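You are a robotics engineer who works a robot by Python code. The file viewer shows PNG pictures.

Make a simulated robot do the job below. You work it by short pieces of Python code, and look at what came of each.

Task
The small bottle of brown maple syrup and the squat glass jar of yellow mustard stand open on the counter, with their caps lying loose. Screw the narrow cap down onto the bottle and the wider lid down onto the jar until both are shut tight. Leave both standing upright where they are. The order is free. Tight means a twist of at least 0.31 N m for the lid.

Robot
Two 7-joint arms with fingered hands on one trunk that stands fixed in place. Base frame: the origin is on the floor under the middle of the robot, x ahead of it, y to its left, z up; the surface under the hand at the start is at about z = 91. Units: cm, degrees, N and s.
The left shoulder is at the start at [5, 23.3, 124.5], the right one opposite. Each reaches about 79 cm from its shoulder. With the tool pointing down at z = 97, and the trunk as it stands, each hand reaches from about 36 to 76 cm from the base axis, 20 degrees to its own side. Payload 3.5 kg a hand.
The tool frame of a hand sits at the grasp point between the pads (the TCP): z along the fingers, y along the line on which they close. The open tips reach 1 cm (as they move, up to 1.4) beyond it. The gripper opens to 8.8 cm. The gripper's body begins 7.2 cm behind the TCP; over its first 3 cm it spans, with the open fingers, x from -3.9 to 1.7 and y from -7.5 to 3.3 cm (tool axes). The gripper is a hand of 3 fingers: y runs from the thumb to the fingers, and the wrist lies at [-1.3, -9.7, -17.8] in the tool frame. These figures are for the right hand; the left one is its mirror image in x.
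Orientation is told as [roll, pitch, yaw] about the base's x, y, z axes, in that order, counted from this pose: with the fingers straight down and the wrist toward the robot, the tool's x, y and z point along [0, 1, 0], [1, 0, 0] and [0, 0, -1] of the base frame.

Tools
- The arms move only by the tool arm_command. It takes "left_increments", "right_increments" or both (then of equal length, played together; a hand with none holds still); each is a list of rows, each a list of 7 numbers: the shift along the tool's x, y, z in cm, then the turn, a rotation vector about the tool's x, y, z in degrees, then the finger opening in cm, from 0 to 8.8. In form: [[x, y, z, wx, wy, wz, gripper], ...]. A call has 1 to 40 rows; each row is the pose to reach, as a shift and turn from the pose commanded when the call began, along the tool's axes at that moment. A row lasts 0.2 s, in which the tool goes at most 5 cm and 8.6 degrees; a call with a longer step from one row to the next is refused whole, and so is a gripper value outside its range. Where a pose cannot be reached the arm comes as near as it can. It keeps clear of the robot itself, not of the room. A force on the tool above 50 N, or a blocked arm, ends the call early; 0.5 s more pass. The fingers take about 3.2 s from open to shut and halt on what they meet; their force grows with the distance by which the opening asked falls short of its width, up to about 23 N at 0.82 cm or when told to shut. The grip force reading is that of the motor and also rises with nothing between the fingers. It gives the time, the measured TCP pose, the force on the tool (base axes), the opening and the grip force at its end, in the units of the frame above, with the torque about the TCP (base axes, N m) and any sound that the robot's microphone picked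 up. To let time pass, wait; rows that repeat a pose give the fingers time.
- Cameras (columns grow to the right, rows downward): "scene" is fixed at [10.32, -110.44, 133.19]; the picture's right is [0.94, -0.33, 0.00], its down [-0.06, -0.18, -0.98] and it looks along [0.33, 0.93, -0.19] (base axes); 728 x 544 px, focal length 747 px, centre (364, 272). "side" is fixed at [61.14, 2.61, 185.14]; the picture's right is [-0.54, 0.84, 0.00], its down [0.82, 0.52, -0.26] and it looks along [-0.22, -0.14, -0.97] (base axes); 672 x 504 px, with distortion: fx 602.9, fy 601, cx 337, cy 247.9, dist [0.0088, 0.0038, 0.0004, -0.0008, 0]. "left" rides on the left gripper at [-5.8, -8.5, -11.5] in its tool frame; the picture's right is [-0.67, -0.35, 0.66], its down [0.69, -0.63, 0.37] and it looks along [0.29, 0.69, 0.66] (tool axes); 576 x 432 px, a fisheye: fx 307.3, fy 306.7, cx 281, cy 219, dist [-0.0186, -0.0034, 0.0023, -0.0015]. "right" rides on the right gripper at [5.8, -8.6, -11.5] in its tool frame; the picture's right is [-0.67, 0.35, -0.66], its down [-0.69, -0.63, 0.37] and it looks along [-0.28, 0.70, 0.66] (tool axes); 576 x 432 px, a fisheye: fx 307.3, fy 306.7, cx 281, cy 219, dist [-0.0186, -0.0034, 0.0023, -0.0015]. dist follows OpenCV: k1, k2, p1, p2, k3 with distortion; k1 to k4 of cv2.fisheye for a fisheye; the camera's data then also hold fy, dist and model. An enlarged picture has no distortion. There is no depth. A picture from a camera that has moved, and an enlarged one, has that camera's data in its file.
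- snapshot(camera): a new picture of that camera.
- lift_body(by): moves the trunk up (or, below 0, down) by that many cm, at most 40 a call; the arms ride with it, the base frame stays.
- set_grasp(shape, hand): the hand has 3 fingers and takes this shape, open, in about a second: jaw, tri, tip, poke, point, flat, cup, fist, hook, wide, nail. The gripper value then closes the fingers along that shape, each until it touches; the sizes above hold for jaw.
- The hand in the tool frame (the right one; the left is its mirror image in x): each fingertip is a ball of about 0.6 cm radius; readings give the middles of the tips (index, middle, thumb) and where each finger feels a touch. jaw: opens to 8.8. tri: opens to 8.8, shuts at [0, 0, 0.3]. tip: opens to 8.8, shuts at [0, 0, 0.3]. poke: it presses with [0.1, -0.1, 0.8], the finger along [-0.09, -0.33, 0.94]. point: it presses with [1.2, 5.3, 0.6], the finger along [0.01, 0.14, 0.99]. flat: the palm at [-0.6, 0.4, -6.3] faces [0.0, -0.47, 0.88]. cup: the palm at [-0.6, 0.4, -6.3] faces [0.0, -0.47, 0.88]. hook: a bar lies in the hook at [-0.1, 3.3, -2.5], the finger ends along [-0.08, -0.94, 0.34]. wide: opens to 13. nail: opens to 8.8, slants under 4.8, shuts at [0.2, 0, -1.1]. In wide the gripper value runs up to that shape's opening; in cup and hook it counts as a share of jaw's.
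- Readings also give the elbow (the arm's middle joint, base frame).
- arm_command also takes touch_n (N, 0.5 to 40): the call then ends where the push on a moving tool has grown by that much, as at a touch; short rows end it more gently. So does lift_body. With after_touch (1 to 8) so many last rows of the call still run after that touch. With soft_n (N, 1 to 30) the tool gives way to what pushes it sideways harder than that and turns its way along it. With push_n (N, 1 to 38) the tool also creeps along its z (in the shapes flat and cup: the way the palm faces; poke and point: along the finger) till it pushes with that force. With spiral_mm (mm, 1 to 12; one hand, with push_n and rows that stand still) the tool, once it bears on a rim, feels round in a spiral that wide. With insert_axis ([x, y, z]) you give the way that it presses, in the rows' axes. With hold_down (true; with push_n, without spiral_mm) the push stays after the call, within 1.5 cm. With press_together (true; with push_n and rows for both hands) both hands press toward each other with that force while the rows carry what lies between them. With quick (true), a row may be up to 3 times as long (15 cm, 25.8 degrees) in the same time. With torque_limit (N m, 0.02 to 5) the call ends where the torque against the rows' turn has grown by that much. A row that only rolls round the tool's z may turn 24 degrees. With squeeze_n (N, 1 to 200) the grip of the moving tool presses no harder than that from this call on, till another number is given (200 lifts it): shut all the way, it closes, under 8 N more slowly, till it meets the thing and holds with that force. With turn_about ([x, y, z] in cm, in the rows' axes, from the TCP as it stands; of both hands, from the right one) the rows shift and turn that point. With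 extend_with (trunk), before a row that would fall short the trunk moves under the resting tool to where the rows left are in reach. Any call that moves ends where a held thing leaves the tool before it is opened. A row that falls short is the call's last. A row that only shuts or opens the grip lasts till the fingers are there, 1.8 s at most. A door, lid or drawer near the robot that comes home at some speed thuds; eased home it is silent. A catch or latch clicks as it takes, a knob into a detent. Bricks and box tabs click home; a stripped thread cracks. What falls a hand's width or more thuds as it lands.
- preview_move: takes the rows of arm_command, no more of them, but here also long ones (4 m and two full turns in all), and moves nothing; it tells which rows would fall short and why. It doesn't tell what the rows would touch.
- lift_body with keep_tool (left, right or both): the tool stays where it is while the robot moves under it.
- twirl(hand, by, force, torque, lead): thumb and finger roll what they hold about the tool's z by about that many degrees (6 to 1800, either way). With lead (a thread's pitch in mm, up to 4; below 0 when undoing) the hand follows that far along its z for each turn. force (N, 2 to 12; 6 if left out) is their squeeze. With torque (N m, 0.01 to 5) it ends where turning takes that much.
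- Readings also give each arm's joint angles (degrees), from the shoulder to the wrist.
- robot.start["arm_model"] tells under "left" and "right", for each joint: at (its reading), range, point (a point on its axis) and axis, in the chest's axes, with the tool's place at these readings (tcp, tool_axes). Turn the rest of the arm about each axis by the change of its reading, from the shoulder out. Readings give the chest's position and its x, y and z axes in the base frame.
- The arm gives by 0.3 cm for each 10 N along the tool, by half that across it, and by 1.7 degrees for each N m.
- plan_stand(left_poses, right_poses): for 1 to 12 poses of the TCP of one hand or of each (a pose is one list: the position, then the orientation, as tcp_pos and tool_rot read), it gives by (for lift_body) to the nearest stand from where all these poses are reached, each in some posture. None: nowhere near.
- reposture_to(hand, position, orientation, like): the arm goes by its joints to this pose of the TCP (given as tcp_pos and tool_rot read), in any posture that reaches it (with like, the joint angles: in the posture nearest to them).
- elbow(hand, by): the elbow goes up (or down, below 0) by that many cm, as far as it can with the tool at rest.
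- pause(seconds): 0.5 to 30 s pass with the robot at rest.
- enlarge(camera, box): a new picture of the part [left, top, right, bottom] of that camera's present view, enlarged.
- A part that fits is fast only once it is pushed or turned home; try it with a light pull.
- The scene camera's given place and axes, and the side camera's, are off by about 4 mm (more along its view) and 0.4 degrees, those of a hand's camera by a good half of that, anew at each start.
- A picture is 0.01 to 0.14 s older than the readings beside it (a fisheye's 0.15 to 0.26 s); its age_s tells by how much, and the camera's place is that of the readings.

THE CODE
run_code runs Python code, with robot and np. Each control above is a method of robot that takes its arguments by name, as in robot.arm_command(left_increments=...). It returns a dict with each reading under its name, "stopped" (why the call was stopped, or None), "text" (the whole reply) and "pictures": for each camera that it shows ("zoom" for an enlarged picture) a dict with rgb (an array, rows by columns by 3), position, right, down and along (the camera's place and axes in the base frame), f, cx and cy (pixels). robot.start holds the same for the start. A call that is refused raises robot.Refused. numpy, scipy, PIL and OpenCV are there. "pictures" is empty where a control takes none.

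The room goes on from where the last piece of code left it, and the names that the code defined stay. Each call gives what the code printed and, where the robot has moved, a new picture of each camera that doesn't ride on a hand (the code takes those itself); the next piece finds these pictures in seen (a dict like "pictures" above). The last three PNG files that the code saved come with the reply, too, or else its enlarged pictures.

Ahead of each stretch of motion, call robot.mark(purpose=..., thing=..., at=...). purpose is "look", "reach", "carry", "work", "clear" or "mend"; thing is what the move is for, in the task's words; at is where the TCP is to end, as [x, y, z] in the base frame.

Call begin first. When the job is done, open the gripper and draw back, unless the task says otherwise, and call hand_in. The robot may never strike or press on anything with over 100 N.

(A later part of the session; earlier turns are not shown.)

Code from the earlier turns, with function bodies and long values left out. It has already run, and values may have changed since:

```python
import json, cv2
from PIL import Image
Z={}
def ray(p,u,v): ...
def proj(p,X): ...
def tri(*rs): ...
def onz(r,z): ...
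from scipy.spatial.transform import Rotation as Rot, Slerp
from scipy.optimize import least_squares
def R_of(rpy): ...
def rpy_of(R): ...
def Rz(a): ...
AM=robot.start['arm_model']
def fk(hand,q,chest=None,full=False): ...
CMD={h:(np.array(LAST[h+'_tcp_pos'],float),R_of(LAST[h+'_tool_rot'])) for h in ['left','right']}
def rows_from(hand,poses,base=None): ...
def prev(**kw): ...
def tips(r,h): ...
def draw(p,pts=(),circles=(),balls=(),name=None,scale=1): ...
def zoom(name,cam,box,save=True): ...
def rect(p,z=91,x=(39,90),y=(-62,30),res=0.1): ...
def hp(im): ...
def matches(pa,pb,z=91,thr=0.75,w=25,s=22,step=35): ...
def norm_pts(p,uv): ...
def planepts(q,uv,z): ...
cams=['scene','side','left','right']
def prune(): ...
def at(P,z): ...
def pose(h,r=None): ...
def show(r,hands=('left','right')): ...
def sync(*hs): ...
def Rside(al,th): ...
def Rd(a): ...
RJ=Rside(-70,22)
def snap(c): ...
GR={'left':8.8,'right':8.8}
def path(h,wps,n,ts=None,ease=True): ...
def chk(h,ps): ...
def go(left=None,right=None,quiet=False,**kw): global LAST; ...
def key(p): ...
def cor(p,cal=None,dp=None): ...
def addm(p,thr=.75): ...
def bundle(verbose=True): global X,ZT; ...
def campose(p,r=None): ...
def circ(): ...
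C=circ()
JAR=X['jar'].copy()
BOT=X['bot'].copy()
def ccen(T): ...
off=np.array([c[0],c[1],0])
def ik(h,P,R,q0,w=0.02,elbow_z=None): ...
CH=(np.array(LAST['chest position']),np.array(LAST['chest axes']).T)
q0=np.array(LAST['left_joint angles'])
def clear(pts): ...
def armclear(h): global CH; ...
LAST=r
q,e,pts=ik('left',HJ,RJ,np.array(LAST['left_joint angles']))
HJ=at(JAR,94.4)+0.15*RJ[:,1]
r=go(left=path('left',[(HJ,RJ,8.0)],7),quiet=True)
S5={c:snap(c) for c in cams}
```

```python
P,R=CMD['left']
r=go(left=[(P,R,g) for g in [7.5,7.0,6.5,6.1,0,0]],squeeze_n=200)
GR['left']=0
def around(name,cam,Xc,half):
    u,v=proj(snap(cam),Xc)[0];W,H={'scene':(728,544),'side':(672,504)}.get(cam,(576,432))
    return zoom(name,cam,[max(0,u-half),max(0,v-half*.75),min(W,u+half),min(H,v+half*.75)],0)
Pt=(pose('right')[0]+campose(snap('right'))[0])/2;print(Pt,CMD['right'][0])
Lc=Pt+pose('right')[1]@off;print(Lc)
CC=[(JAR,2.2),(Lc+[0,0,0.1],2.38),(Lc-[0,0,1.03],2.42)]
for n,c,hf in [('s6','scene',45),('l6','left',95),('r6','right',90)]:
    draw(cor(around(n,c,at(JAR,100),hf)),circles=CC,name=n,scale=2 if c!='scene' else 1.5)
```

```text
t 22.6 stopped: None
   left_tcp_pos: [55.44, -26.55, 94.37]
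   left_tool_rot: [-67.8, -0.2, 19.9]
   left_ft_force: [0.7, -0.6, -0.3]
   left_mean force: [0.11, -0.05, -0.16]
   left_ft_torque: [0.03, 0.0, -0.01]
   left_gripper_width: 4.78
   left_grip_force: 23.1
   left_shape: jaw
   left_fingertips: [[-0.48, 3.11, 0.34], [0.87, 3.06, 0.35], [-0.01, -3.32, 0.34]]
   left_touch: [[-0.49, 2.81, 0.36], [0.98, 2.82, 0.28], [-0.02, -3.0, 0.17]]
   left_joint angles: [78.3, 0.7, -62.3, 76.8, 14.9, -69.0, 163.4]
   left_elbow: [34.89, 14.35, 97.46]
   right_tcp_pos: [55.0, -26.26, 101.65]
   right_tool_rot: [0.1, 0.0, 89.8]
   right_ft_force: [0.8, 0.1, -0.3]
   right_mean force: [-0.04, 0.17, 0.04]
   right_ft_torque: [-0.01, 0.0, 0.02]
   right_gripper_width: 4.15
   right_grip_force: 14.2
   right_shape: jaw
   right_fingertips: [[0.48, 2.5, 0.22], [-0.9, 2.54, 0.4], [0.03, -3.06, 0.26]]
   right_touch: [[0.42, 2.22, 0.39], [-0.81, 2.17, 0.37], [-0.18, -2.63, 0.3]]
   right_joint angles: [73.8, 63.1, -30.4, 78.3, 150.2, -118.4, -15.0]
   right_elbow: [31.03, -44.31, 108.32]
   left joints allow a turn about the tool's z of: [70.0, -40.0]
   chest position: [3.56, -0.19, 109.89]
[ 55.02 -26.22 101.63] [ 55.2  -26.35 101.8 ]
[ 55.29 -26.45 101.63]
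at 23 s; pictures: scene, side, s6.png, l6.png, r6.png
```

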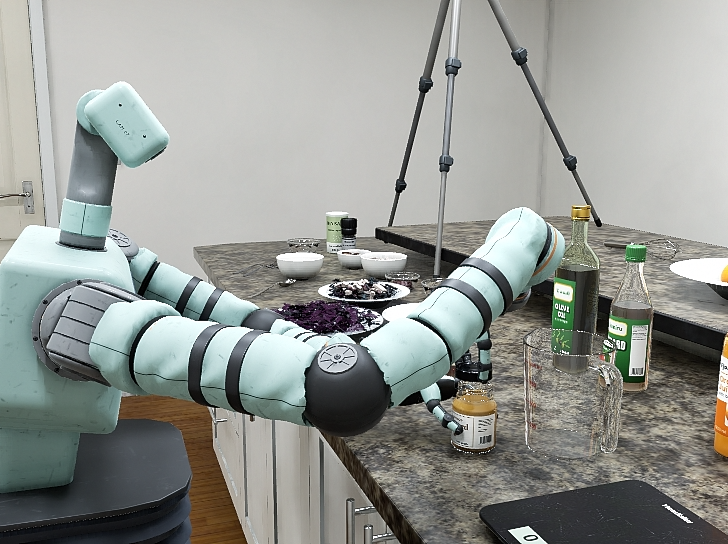

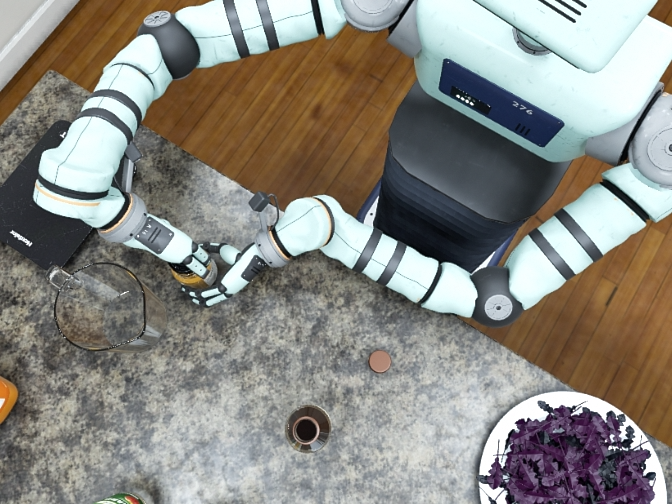

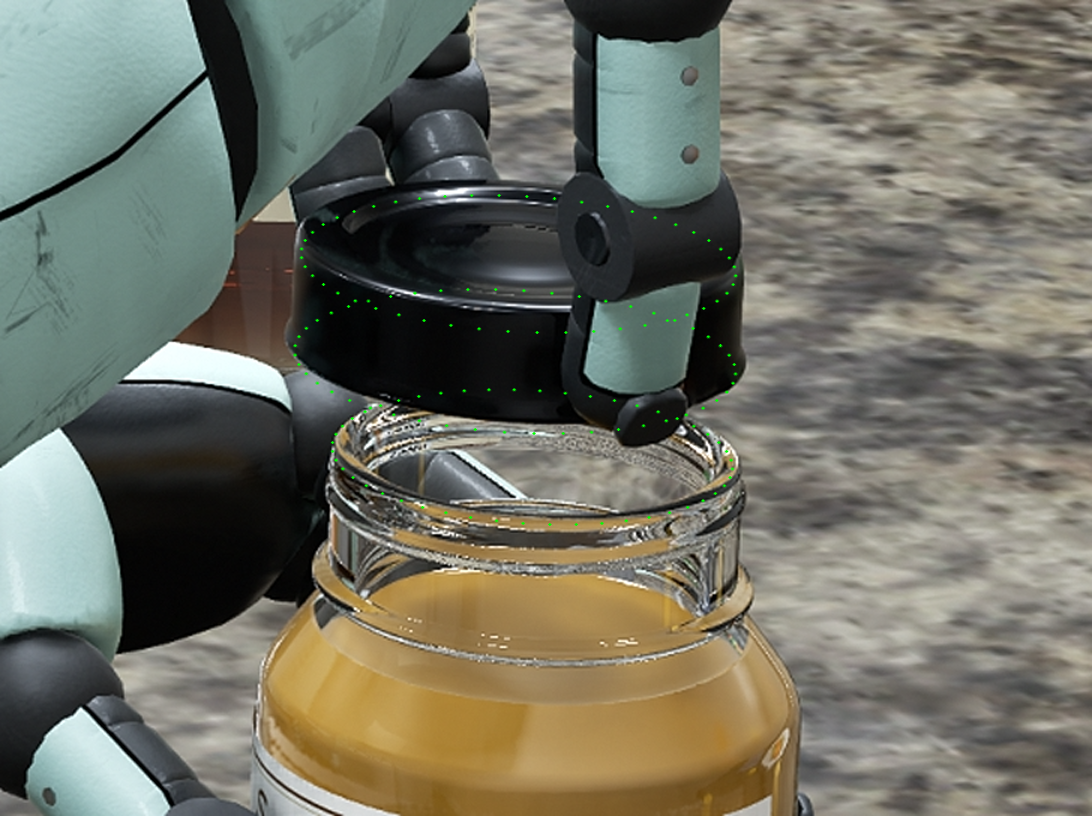

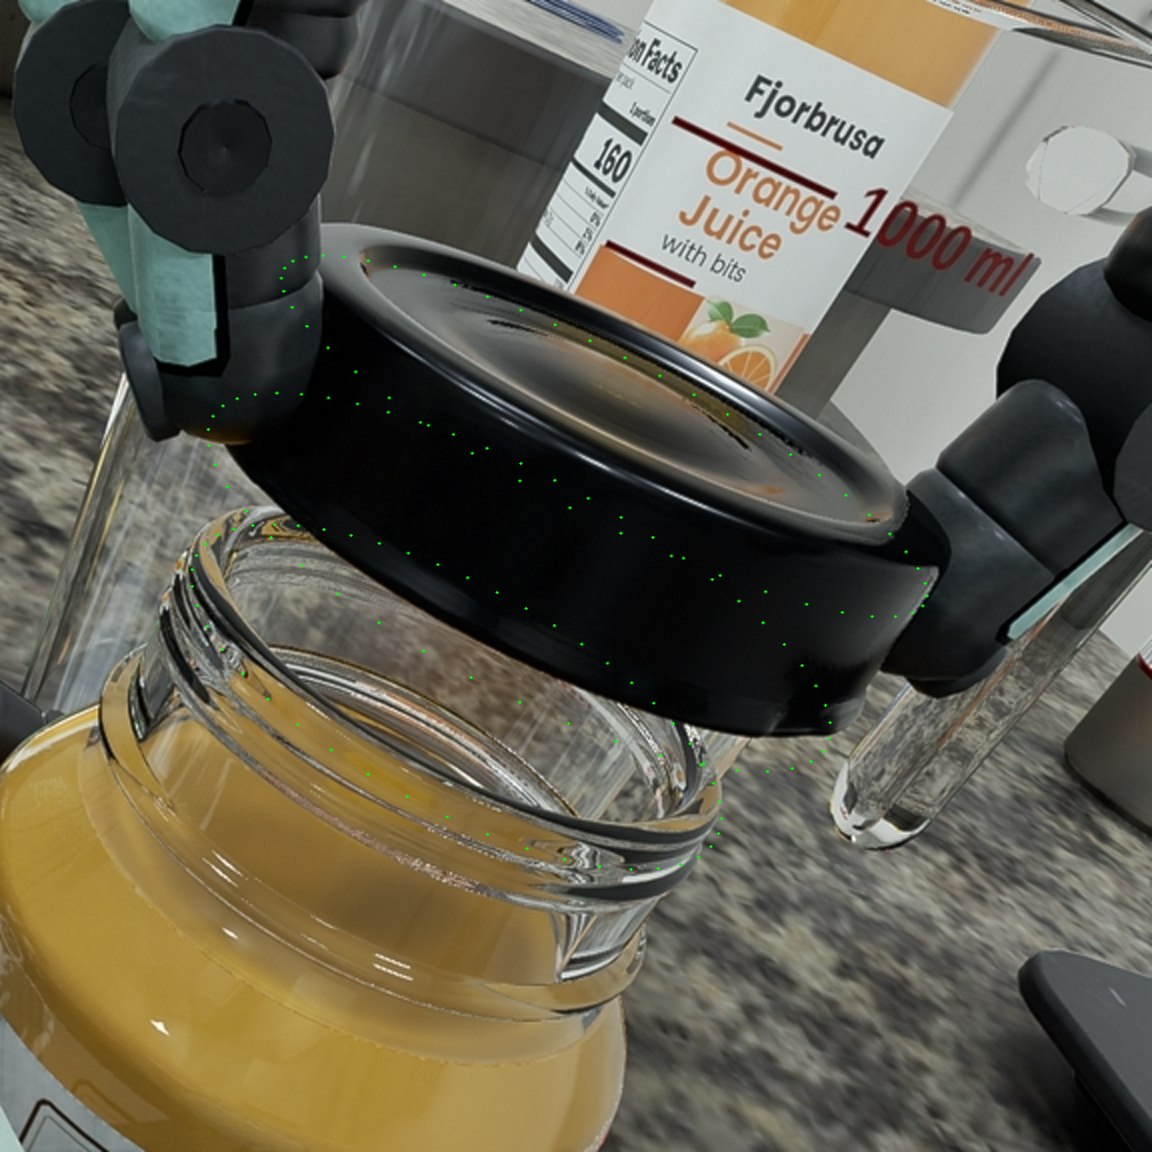

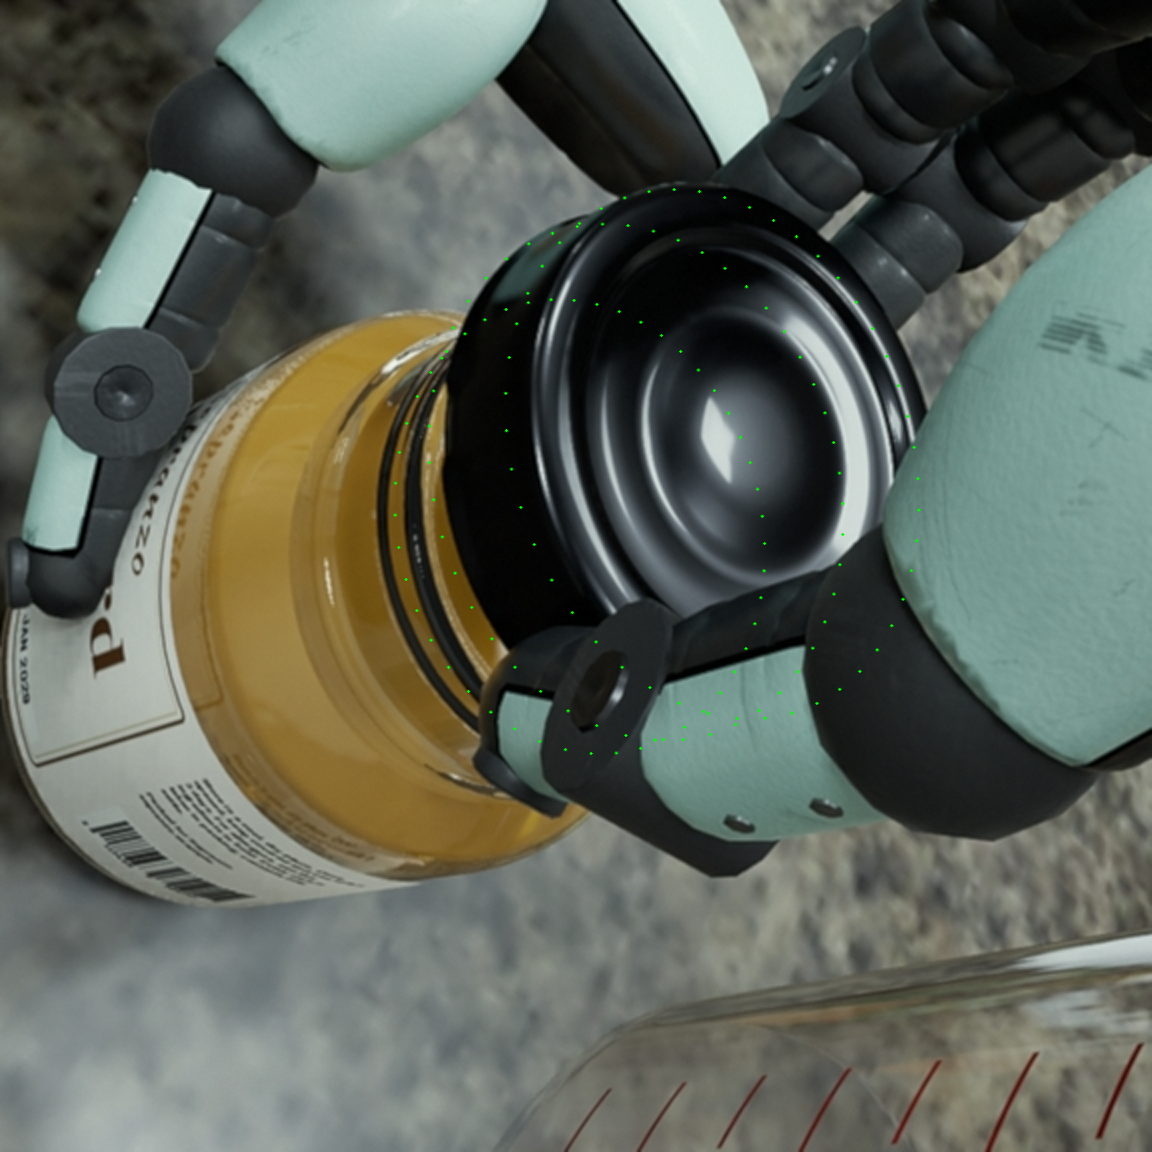

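```python
def upright(p,Cn,w=3.6,zr=(-3,3.2),s=90,lines=(0,)):
    q=cor(p);d=Cn-q['position'];d[2]=0;d/=np.linalg.norm(d);e=np.array([d[1],-d[0],0])
    a=np.arange(-w,w,1/s);b=np.arange(zr[1],zr[0],-1/s);A,Bb=np.meshgrid(a,b)
    uv=proj(q,Cn+A.reshape(-1,1)*e+Bb.reshape(-1,1)*np.array([0,0,1.])).astype(np.float32).reshape(*A.shape,2)
    im=cv2.remap(q['rgb'],uv[...,0],uv[...,1],cv2.INTER_CUBIC)
    im=(255*(im/255.)**0.7).astype(np.uint8)
    for l in lines:
        for sg in (1,-1): im[::3,int(round((w+sg*l)*s))]=(255,0,0)
    for z in range(int(np.ceil(Cn[2]+zr[0])),int(Cn[2]+zr[1])+1):
        v=int((Cn[2]+zr[1]-z)*s)
        if v<im.shape[0]: im[v,::6]=(0,255,255);cv2.putText(im,str(z),(2,v-2),0,.45,(0,255,255),1)
    print(p['cam'],'right =',e);return im
Image.fromarray(np.hstack([upright(Z[n],at(JAR,100),lines=(0,2.45)) for n in ['s6','l6']])).save('u.png')
```

```text
scene right = [ 0.88 -0.47  0.  ]
left right = [-0.42 -0.91  0.  ]
at 23 s; pictures: u.png
```

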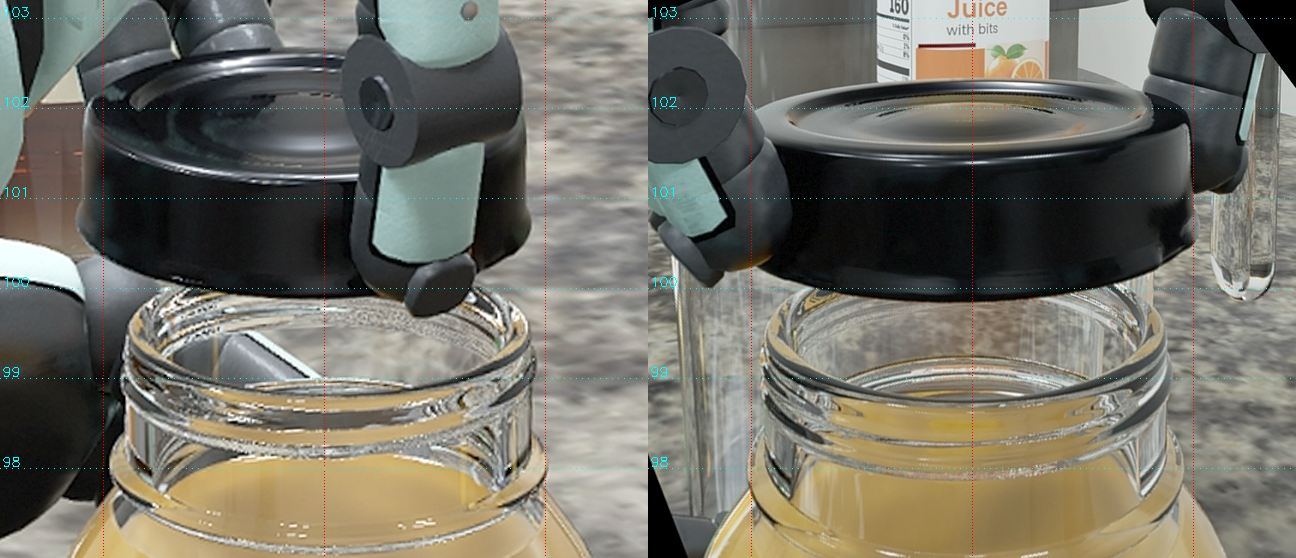

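```python
Pt=np.array([55.02,-26.22,101.64]);R=CMD['right'][1];CMD['right']=(Pt,R)
T=Pt+[0.265,-0.10,0]
robot.mark(purpose='carry',thing='wider lid',at=list(map(float,at(T,99.8))))
ps=[(at(Pt+(T-Pt)*f,z),R,0) for f,z in [(.5,101.4),(1,101.1),(1,100.85)]]+[(at(T,z),R,0) for z in np.arange(100.65,99.2,-0.13)]
r=go(right=ps,touch_n=3)
print(campose(snap('right'))[0])
def look2(Cn,lines,hs=45,hl=100,**kw):
    Image.fromarray(np.hstack([upright(around('u'+c,c,Cn,hf),Cn,lines=lines,**kw) for c,hf in [('scene',hs),('left',hl)]])).save('u.png')
look2(at(JAR,99.5),(0,2.45))
```

```text
t 25.0 stopped: stopped in row 9 (right hand): the force on the tool changed by as much as was asked; the commanded pose now lies on the row's line, as far along as the tool got
   left_tcp_pos: [55.45, -26.55, 94.35]
   left_tool_rot: [-67.8, -0.1, 19.9]
   left_ft_force: [0.5, 1.0, 0.4]
   left_ft_torque: [0.0, 0.02, 0.01]
   left_gripper_width: 4.69
   left_grip_force: 23.4
   left_shape: jaw
   left_fingertips: [[-0.5, 3.02, 0.27], [0.87, 3.06, 0.35], [0.04, -3.38, 0.18]]
   left_touch: [[-0.56, 2.72, 0.24], [0.9, 2.7, 0.3], [0.05, -3.16, 0.21]]
   left_joint angles: [78.4, 0.7, -62.3, 76.8, 15.0, -69.0, 163.3]
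   left_elbow: [34.89, 14.35, 97.46]
   right_tcp_pos: [55.22, -26.33, 100.39]
   right_tool_rot: [0.1, 0.0, 89.8]
   right_ft_force: [0.0, -0.1, -0.1]
   right_ft_torque: [-0.01, -0.02, 0.03]
   right_gripper_width: 4.2
   right_grip_force: 14.4
   right_shape: jaw
   right_fingertips: [[0.48, 2.5, 0.22], [-0.83, 2.53, 0.24], [0.03, -3.06, 0.26]]
   right_touch: [[0.42, 2.12, 0.29], [-0.78, 2.22, 0.23], [0.1, -2.69, 0.17]]
   right_joint angles: [72.2, 62.4, -30.0, 78.0, 148.6, -117.5, -16.7]
   right_elbow: [31.09, -44.31, 107.3]
   right joints allow a turn about the tool's z of: [190.0, -20.0]
   chest position: [3.56, -0.18, 109.88]
   stopped in row 9 (right hand): the force on the tool changed by as much as was asked; the commanded pose now lies on the row's line, as far along as the tool got
[ 55.25 -26.38 100.41]
scene right = [ 0.88 -0.47  0.  ]
left right = [-0.42 -0.91  0.  ]
at 25 s; pictures: scene, side, u.png
```

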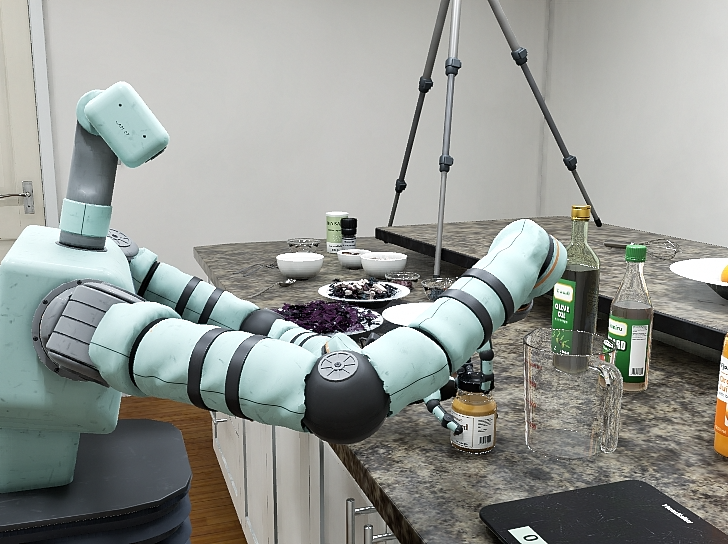

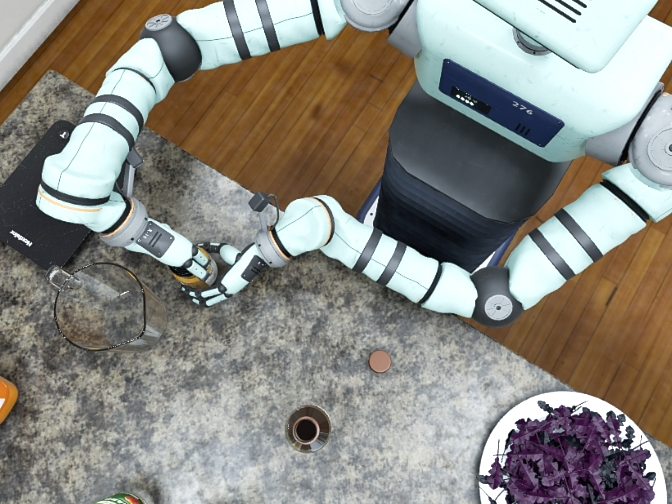

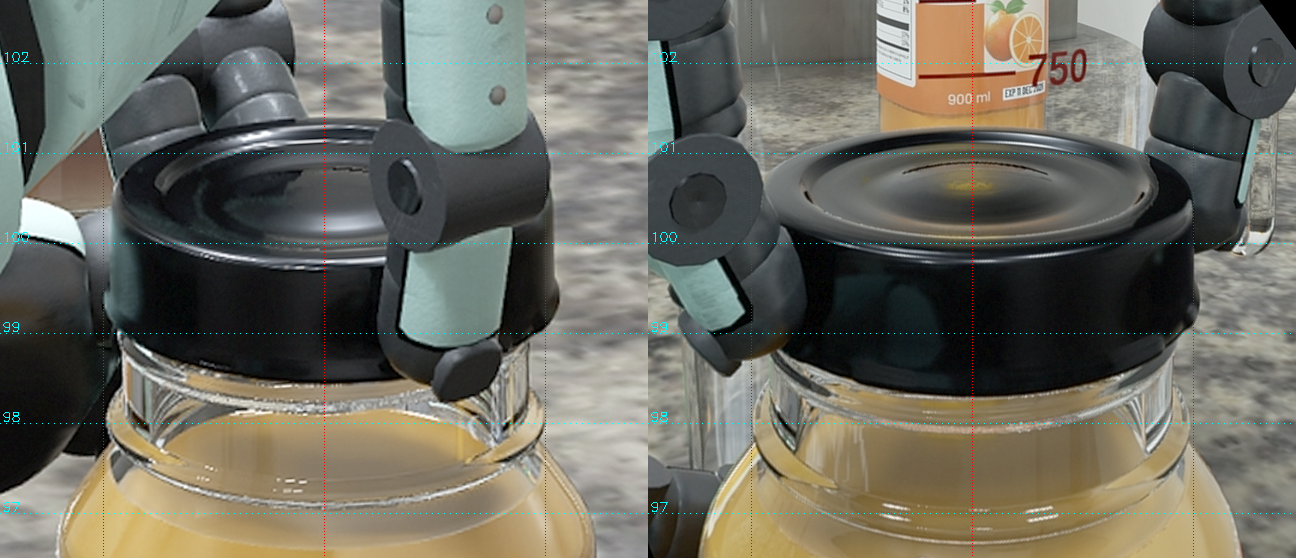

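```python
Pt=np.array([55.25,-26.35,100.4]);R=Rd(89.9);CMD['right']=(Pt,R)
T=Pt+[-0.035,0.08,0]
r=go(right=[(T,R,0)]*7,push_n=5)
print(campose(snap('right'))[0])
look2(at(JAR,99.5),(0,2.45))
```

```text
t 26.6 stopped: None
   left_tcp_pos: [55.43, -26.53, 94.35]
   left_tool_rot: [-67.8, -0.1, 19.9]
   left_ft_force: [0.9, -0.6, 1.0]
   left_mean force: [0.09, -0.31, 0.02]
   left_ft_torque: [0.04, -0.01, -0.02]
   left_gripper_width: 4.69
   left_grip_force: 23.0
   left_shape: jaw
   left_fingertips: [[-0.5, 3.02, 0.27], [0.87, 3.06, 0.35], [0.04, -3.38, 0.18]]
   left_touch: [[-0.47, 2.62, 0.29], [0.8, 2.77, 0.31], [0.12, -3.13, 0.17]]
   left_joint angles: [78.3, 0.7, -62.4, 76.7, 15.0, -68.9, 163.4]
   left_elbow: [34.89, 14.35, 97.46]
   right_tcp_pos: [55.24, -26.26, 99.82]
   right_tool_rot: [0.1, 0.0, 89.8]
   right_ft_force: [0.4, 0.9, 5.3]
   right_mean force: [0.37, -0.1, 2.63]
   right_ft_torque: [-0.03, -0.02, 0.02]
   right_gripper_width: 4.2
   right_grip_force: 14.4
   right_shape: jaw
   right_fingertips: [[0.48, 2.5, 0.22], [-0.86, 2.52, 0.26], [0.1, -3.11, 0.26]]
   right_touch: [[0.41, 2.0, 0.32], [-0.79, 2.1, 0.28], [-0.05, -2.8, 0.29]]
   right_joint angles: [71.4, 62.2, -29.8, 78.4, 147.9, -116.9, -17.2]
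   right_elbow: [30.98, -44.6, 106.93]
   right joints allow a turn about the tool's z of: [190.0, -20.0]
   chest position: [3.51, -0.15, 109.89]
[ 55.21 -26.3   99.84]
scene right = [ 0.88 -0.47  0.  ]
left right = [-0.42 -0.91  0.  ]
at 27 s; pictures: scene, side, u.png
```

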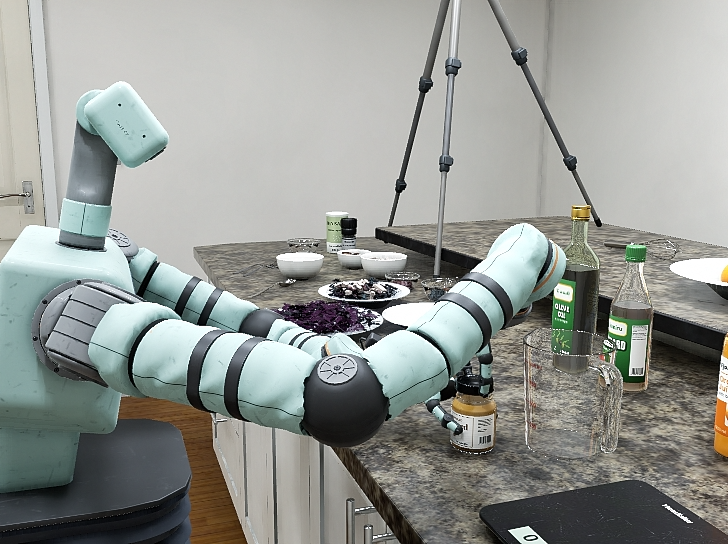

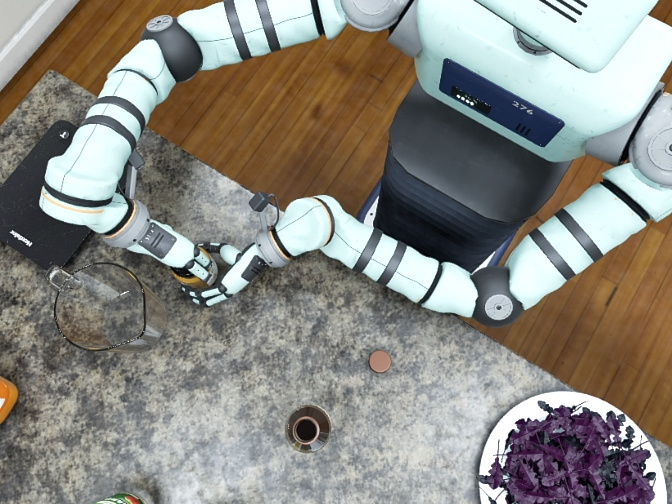

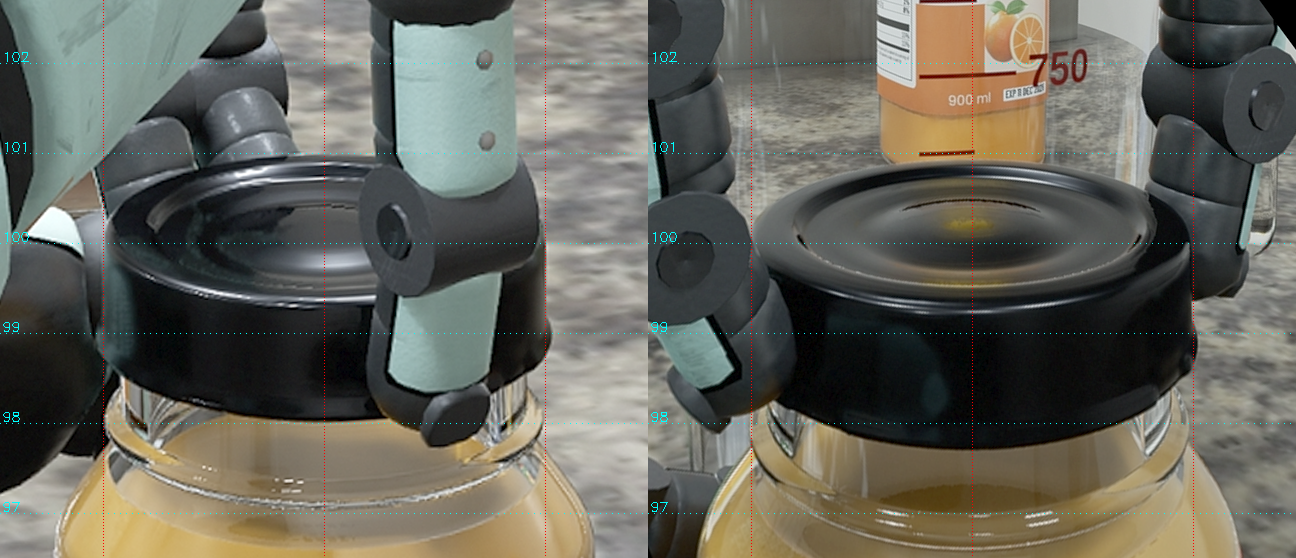

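```python
def turn(h,deg,off,step=8.4,g=0,pv=True,**kw):
    global LAST
    n=int(np.ceil(abs(deg)/step));rows=[[0,0,0,0,0,float(deg*(i+1)/n),g] for i in range(n)]
    if pv:
        t=robot.preview_move(**{h+'_increments':rows})['text']
        if 'every row' not in t: print(t);return None
    r=robot.arm_command(**{h+'_increments':rows},turn_about=[float(off[0]),float(off[1]),0],**kw);LAST=r;sync(h);GR[h]=g;show(r);return r
off=np.array([-0.21,-0.27,0])
robot.mark(purpose='work',thing='wider lid',at=[55.7,-26.8,99.7])
r=turn('right',176,off,push_n=4,torque_limit=0.3,squeeze_n=200)
print(campose(snap('right'))[0])
look2(at(JAR,99.5),(0,2.45))
```

```text
t 31.3 stopped: None
   left_tcp_pos: [55.42, -26.56, 94.36]
   left_tool_rot: [-67.8, -0.3, 19.8]
   left_ft_force: [-1.0, 0.2, 1.0]
   left_ft_torque: [0.02, -0.03, -0.05]
   left_gripper_width: 4.67
   left_grip_force: 22.9
   left_shape: jaw
   left_fingertips: [[-0.5, 3.02, 0.27], [0.89, 3.0, 0.31], [-0.02, -3.39, 0.33]]
   left_touch: [[-0.5, 2.69, 0.23], [1.01, 2.73, 0.32], [-0.04, -3.11, 0.14]]
   left_joint angles: [78.4, 0.6, -62.4, 76.6, 14.9, -68.8, 163.3]
   left_elbow: [35.13, 14.2, 97.24]
   right_tcp_pos: [55.6, -26.9, 99.65]
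   right_tool_rot: [0.0, 0.0, -86.2]
   right_ft_force: [0.8, 1.0, 3.0]
   right_ft_torque: [0.01, -0.03, 0.06]
   right_gripper_width: 3.81
   right_grip_force: 19.7
   right_shape: jaw
   right_fingertips: [[0.48, 2.5, 0.22], [-0.86, 2.52, 0.26], [-0.12, -3.14, 0.36]]
   right_touch: [[0.46, 2.06, 0.33], [-0.85, 2.23, 0.25], [-0.05, -2.65, 0.19]]
   right_joint angles: [130.7, 56.0, -119.5, 91.9, 135.7, -114.9, 174.1]
   right_elbow: [32.29, -34.62, 127.01]
   right joints allow a turn about the tool's z of: [20.0, -190.0]
   chest position: [3.45, -0.12, 109.87]
[ 55.79 -26.9   99.65]
scene right = [ 0.88 -0.47  0.  ]
left right = [-0.42 -0.91  0.  ]
at 31 s; pictures: scene, side, u.png
```

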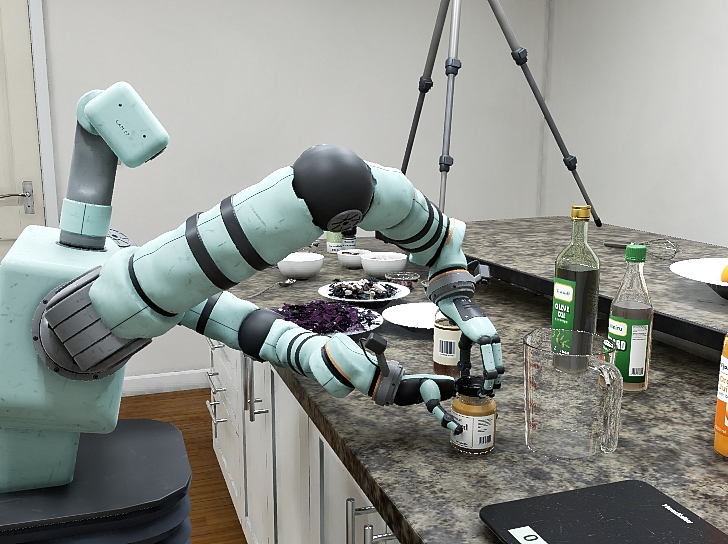

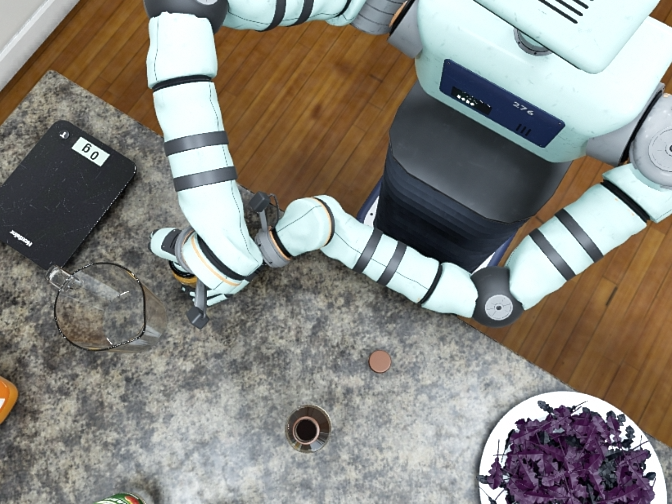

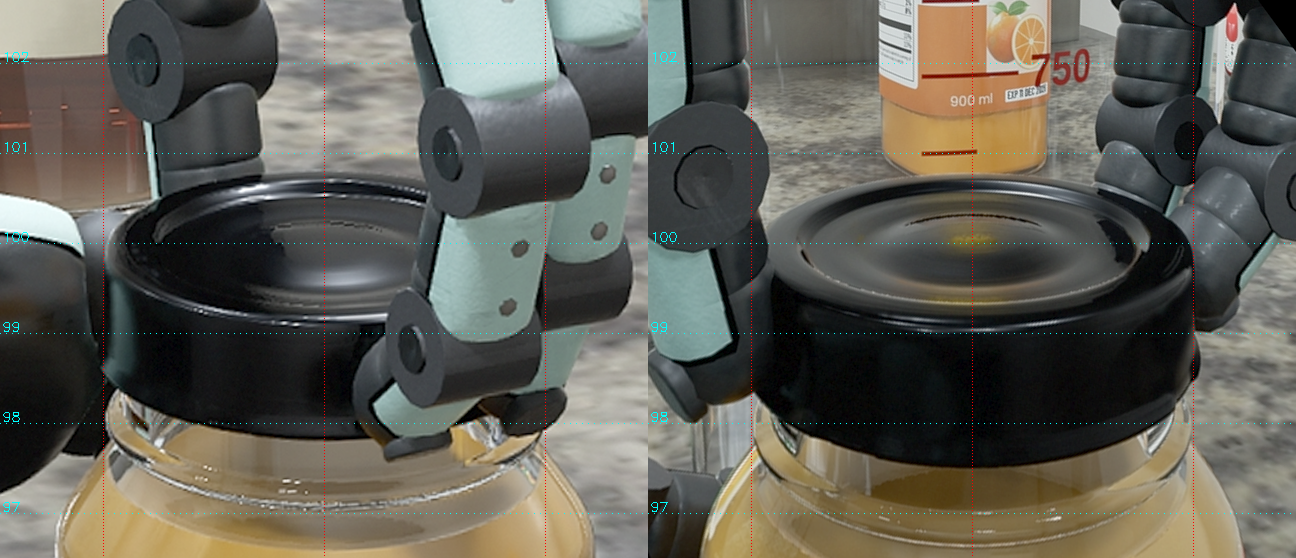

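```python
def regrip(h,deg,off,gopen,step=12,dz=0,**kw):
    global LAST
    n=int(np.ceil(abs(deg)/step))
    rows=[[0,0,0,0,0,0,gopen]]+[[0,0,dz*(i+1)/n,0,0,float(-deg*(i+1)/n),gopen] for i in range(n)]
    rows+=[rows[-1]]+[rows[-1][:6]+[0]]*2
    t=robot.preview_move(**{h+'_increments':rows})['text']
    if 'every row' not in t: print(t);return None
    r=robot.arm_command(**{h+'_increments':rows},turn_about=[float(off[0]),float(off[1]),0],**kw);LAST=r;sync(h);GR[h]=0;show(r);return r
robot.mark(purpose='work',thing='wider lid',at=[55.25,-26.3,99.6])
r=regrip('right',172,off,6.1,dz=-0.06)
print(campose(snap('right'))[0],ccen(LAST['right_fingertips']))
look2(at(JAR,99.5),(0,2.45))
```

```text
t 37.6 stopped: None
   left_tcp_pos: [55.46, -26.54, 94.35]
   left_tool_rot: [-67.8, -0.1, 19.9]
   left_ft_force: [0.0, 0.3, 1.0]
   left_mean force: [-0.04, 0.14, -0.1]
   left_ft_torque: [0.02, -0.02, 0.02]
   left_gripper_width: 4.71
   left_grip_force: 23.2
   left_shape: jaw
   left_fingertips: [[-0.5, 3.02, 0.27], [0.7, 3.03, 0.25], [-0.02, -3.39, 0.33]]
   left_touch: [[-0.49, 2.7, 0.26], [0.81, 2.71, 0.27], [0.01, -3.05, 0.2]]
   left_joint angles: [78.3, 0.8, -62.2, 76.9, 15.0, -69.1, 163.3]
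   left_elbow: [34.89, 14.51, 97.26]
   right_tcp_pos: [55.27, -26.23, 99.74]
   right_tool_rot: [0.2, 0.1, 85.7]
   right_ft_force: [0.8, -0.1, -0.7]
   right_mean force: [0.0, -0.06, -0.05]
   right_ft_torque: [0.0, -0.03, -0.04]
   right_gripper_width: 3.79
   right_grip_force: 23.1
   right_shape: jaw
   right_fingertips: [[0.55, 2.53, 0.39], [-1.04, 2.49, 0.29], [0.09, -3.0, 0.31]]
   right_touch: [[0.51, 2.26, 0.35], [-0.79, 2.19, 0.25], [0.04, -2.72, 0.13]]
   right_joint angles: [95.8, 76.4, -76.1, 81.6, 159.1, -87.1, -38.3]
   right_elbow: [28.44, -46.07, 116.58]
   right joints allow a turn about the tool's z of: [190.0, -20.0]
   chest position: [3.63, -0.14, 109.8]
[ 55.37 -26.24  99.64] (array([-0.18, -0.19]), np.float64(2.8190116235870457))
scene right = [ 0.88 -0.47  0.  ]
left right = [-0.42 -0.91  0.  ]
at 38 s; pictures: scene, side, u.png
```

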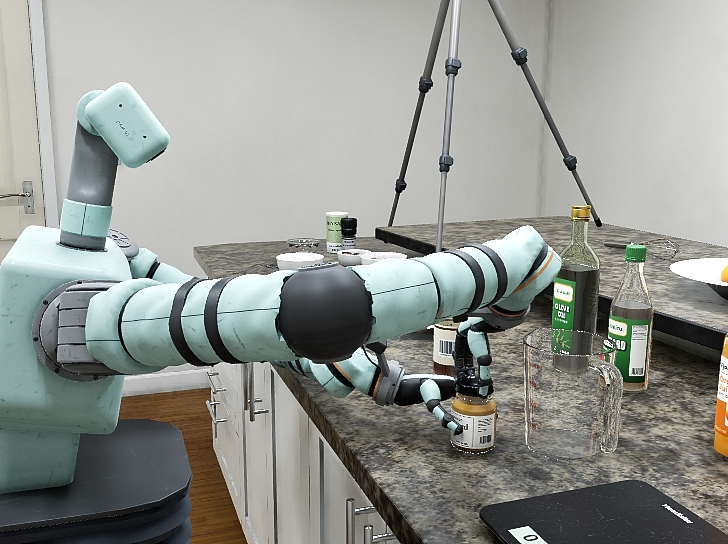

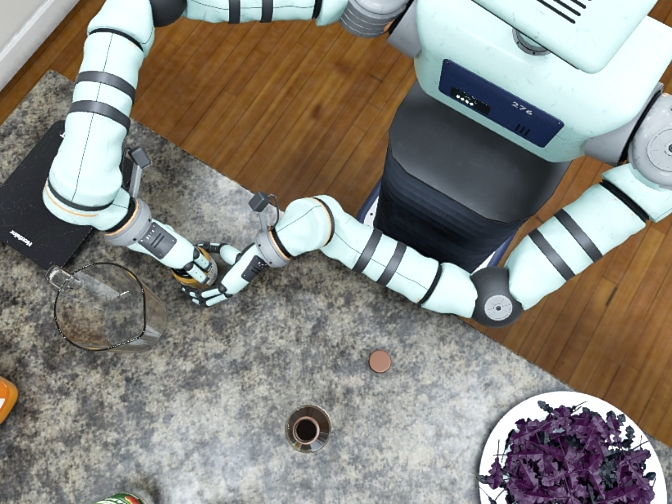

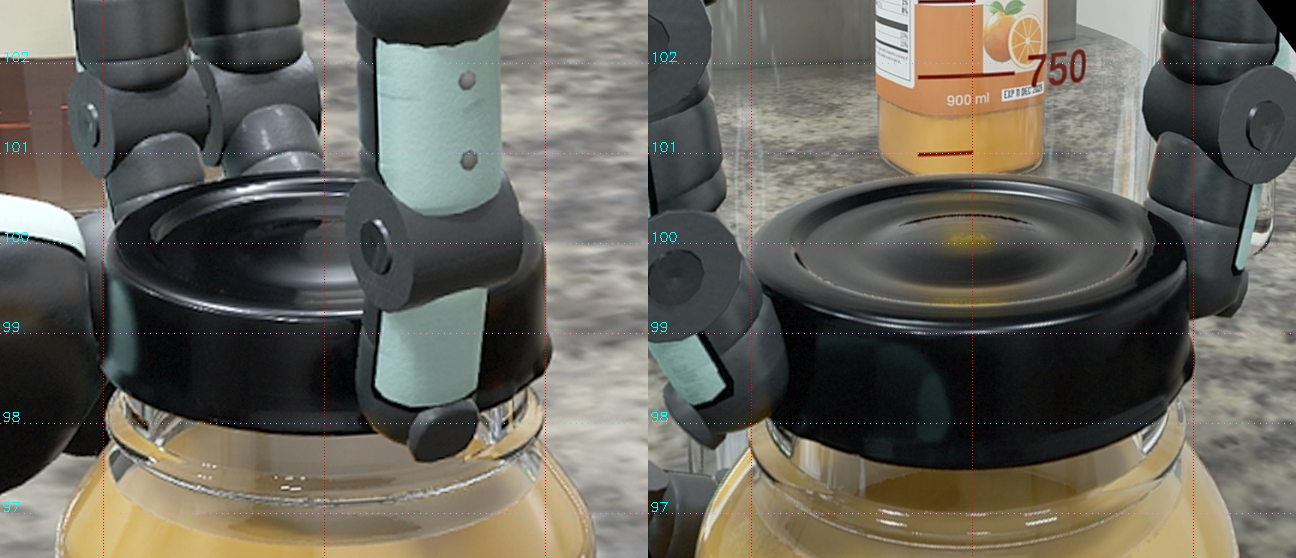

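```python
off=np.array([-0.18,-0.22,0])
robot.mark(purpose='work',thing='wider lid',at=[55.7,-26.6,99.5])
r=turn('right',170,off,step=6,push_n=4,torque_limit=0.2)
print(campose(snap('right'))[0])
look2(at(JAR,99.5),(0,2.45))
```

```text
t 41.3 stopped: stopped in row 15 (right hand): the torque grew by the amount asked; the commanded pose is now the measured one
   left_tcp_pos: [55.67, -26.65, 94.29]
   left_tool_rot: [-67.7, 0.2, 19.3]
   left_ft_force: [2.0, -0.2, 0.5]
   left_ft_torque: [0.05, 0.0, -0.21]
   left_gripper_width: 4.71
   left_grip_force: 22.6
   left_shape: jaw
   left_fingertips: [[-0.5, 3.02, 0.27], [0.88, 3.12, 0.31], [0.01, -3.39, 0.22]]
   left_touch: [[-0.49, 2.69, 0.29], [0.9, 2.73, 0.3], [0.0, -3.02, 0.17]]
   left_joint angles: [78.6, 0.9, -62.3, 76.7, 15.4, -68.1, 162.7]
   left_elbow: [35.04, 14.36, 97.66]
   right_tcp_pos: [55.75, -26.31, 99.52]
   right_tool_rot: [0.1, 0.0, 3.8]
   right_ft_force: [-1.5, -0.2, 0.7]
   right_ft_torque: [-0.01, -0.05, 0.22]
   right_gripper_width: 3.72
   right_grip_force: 23.0
   right_shape: jaw
   right_fingertips: [[0.57, 2.34, 0.32], [-0.93, 2.49, 0.4], [-0.25, -3.11, 0.19]]
   right_touch: [[0.44, 2.16, 0.24], [-0.76, 2.19, 0.36], [-0.19, -2.84, 0.21]]
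   right_joint angles: [108.8, 85.2, -90.0, 113.1, 95.2, -68.3, 74.0]
   right_elbow: [24.85, -47.48, 120.26]
   right joints allow a turn about the tool's z of: [110.0, -100.0]
   chest position: [3.6, -0.13, 109.8]
   stopped in row 15 (right hand): the torque grew by the amount asked; the commanded pose is now the measured one
[ 55.77 -26.4   99.53]
scene right = [ 0.88 -0.47  0.  ]
left right = [-0.42 -0.91  0.  ]
at 41 s; pictures: scene, side, u.png
```

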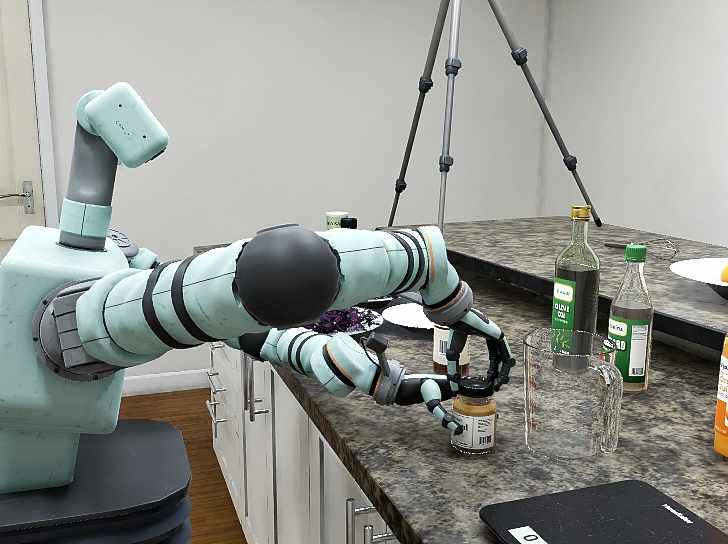

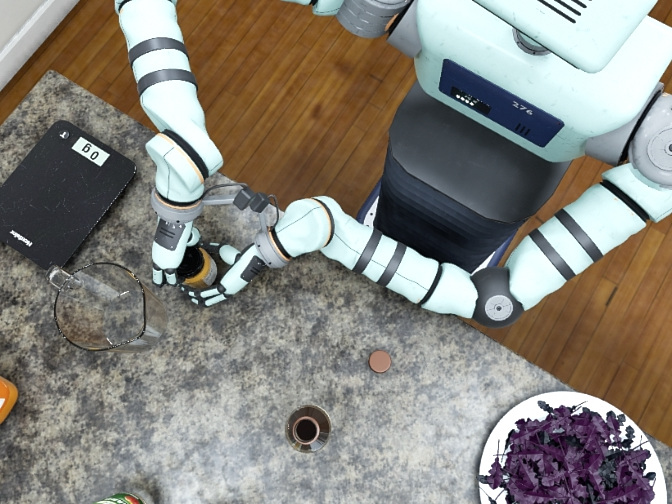

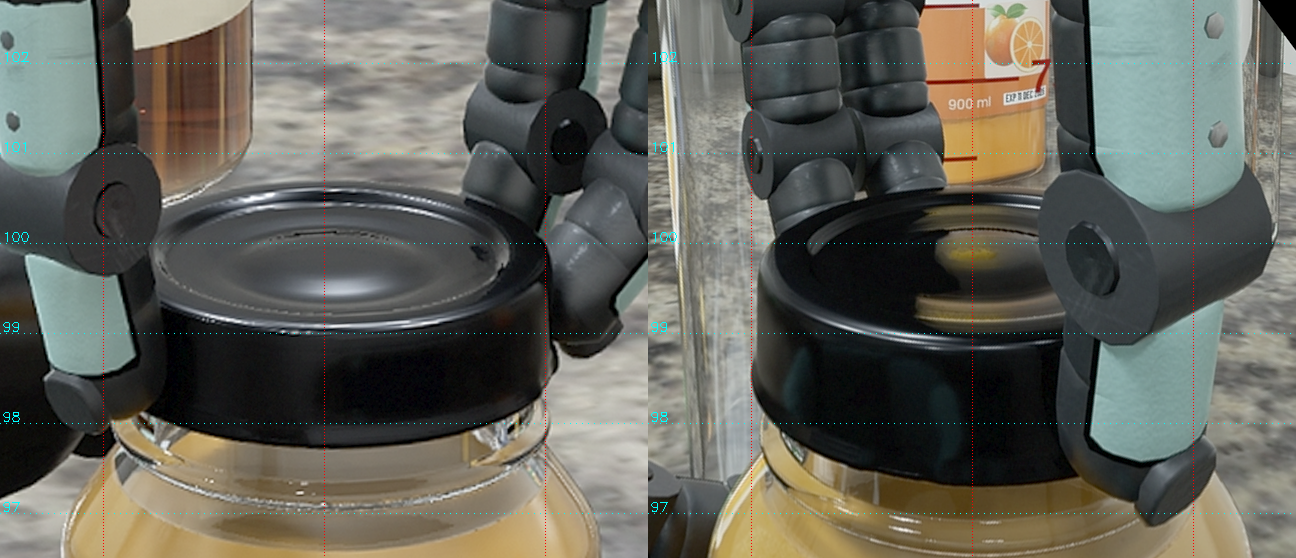

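```python
zoom('jar_a','scene',[430,365,540,460])
r=turn('right',24,off,step=1.5,push_n=4,torque_limit=0.2)
zoom('jar_b','scene',[430,365,540,460])
look2(at(JAR,99.5),(0,2.45))
```

```text
t 44.1 stopped: stopped in row 6 (right hand): the torque grew by the amount asked; the commanded pose is now the measured one
   left_tcp_pos: [55.48, -26.56, 94.3]
   left_tool_rot: [-67.7, 0.2, 18.3]
   left_ft_force: [0.3, 0.4, -0.1]
   left_ft_torque: [0.03, 0.04, -0.38]
   left_gripper_width: 4.68
   left_grip_force: 22.7
   left_shape: jaw
   left_fingertips: [[-0.5, 3.02, 0.27], [0.88, 3.12, 0.31], [0.07, -3.41, 0.18]]
   left_touch: [[-0.43, 2.72, 0.31], [0.88, 2.69, 0.36], [0.05, -2.95, 0.22]]
   left_joint angles: [78.7, 1.6, -62.5, 77.1, 16.0, -66.9, 161.9]
   left_elbow: [35.07, 14.63, 97.43]
   right_tcp_pos: [55.78, -26.32, 99.48]
   right_tool_rot: [0.0, -0.1, -3.6]
   right_ft_force: [-0.4, -0.3, 1.6]
   right_ft_torque: [0.01, -0.01, 0.35]
   right_gripper_width: 3.66
   right_grip_force: 23.2
   right_shape: jaw
   right_fingertips: [[0.57, 2.34, 0.32], [-0.96, 2.47, 0.34], [0.03, -3.17, 0.14]]
   right_touch: [[0.51, 2.14, 0.34], [-0.81, 2.23, 0.3], [0.08, -2.77, 0.17]]
   right_joint angles: [110.1, 83.6, -91.1, 113.8, 93.7, -73.8, 85.4]
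   right_elbow: [25.26, -46.96, 120.99]
   right joints allow a turn about the tool's z of: [100.0, -110.0]
   chest position: [3.58, -0.12, 109.8]
   stopped in row 6 (right hand): the torque grew by the amount asked; the commanded pose is now the measured one
scene right = [ 0.88 -0.47  0.  ]
left right = [-0.46 -0.89  0.  ]
at 44 s; pictures: scene, side, jar_a.png, jar_b.png, u.png
```

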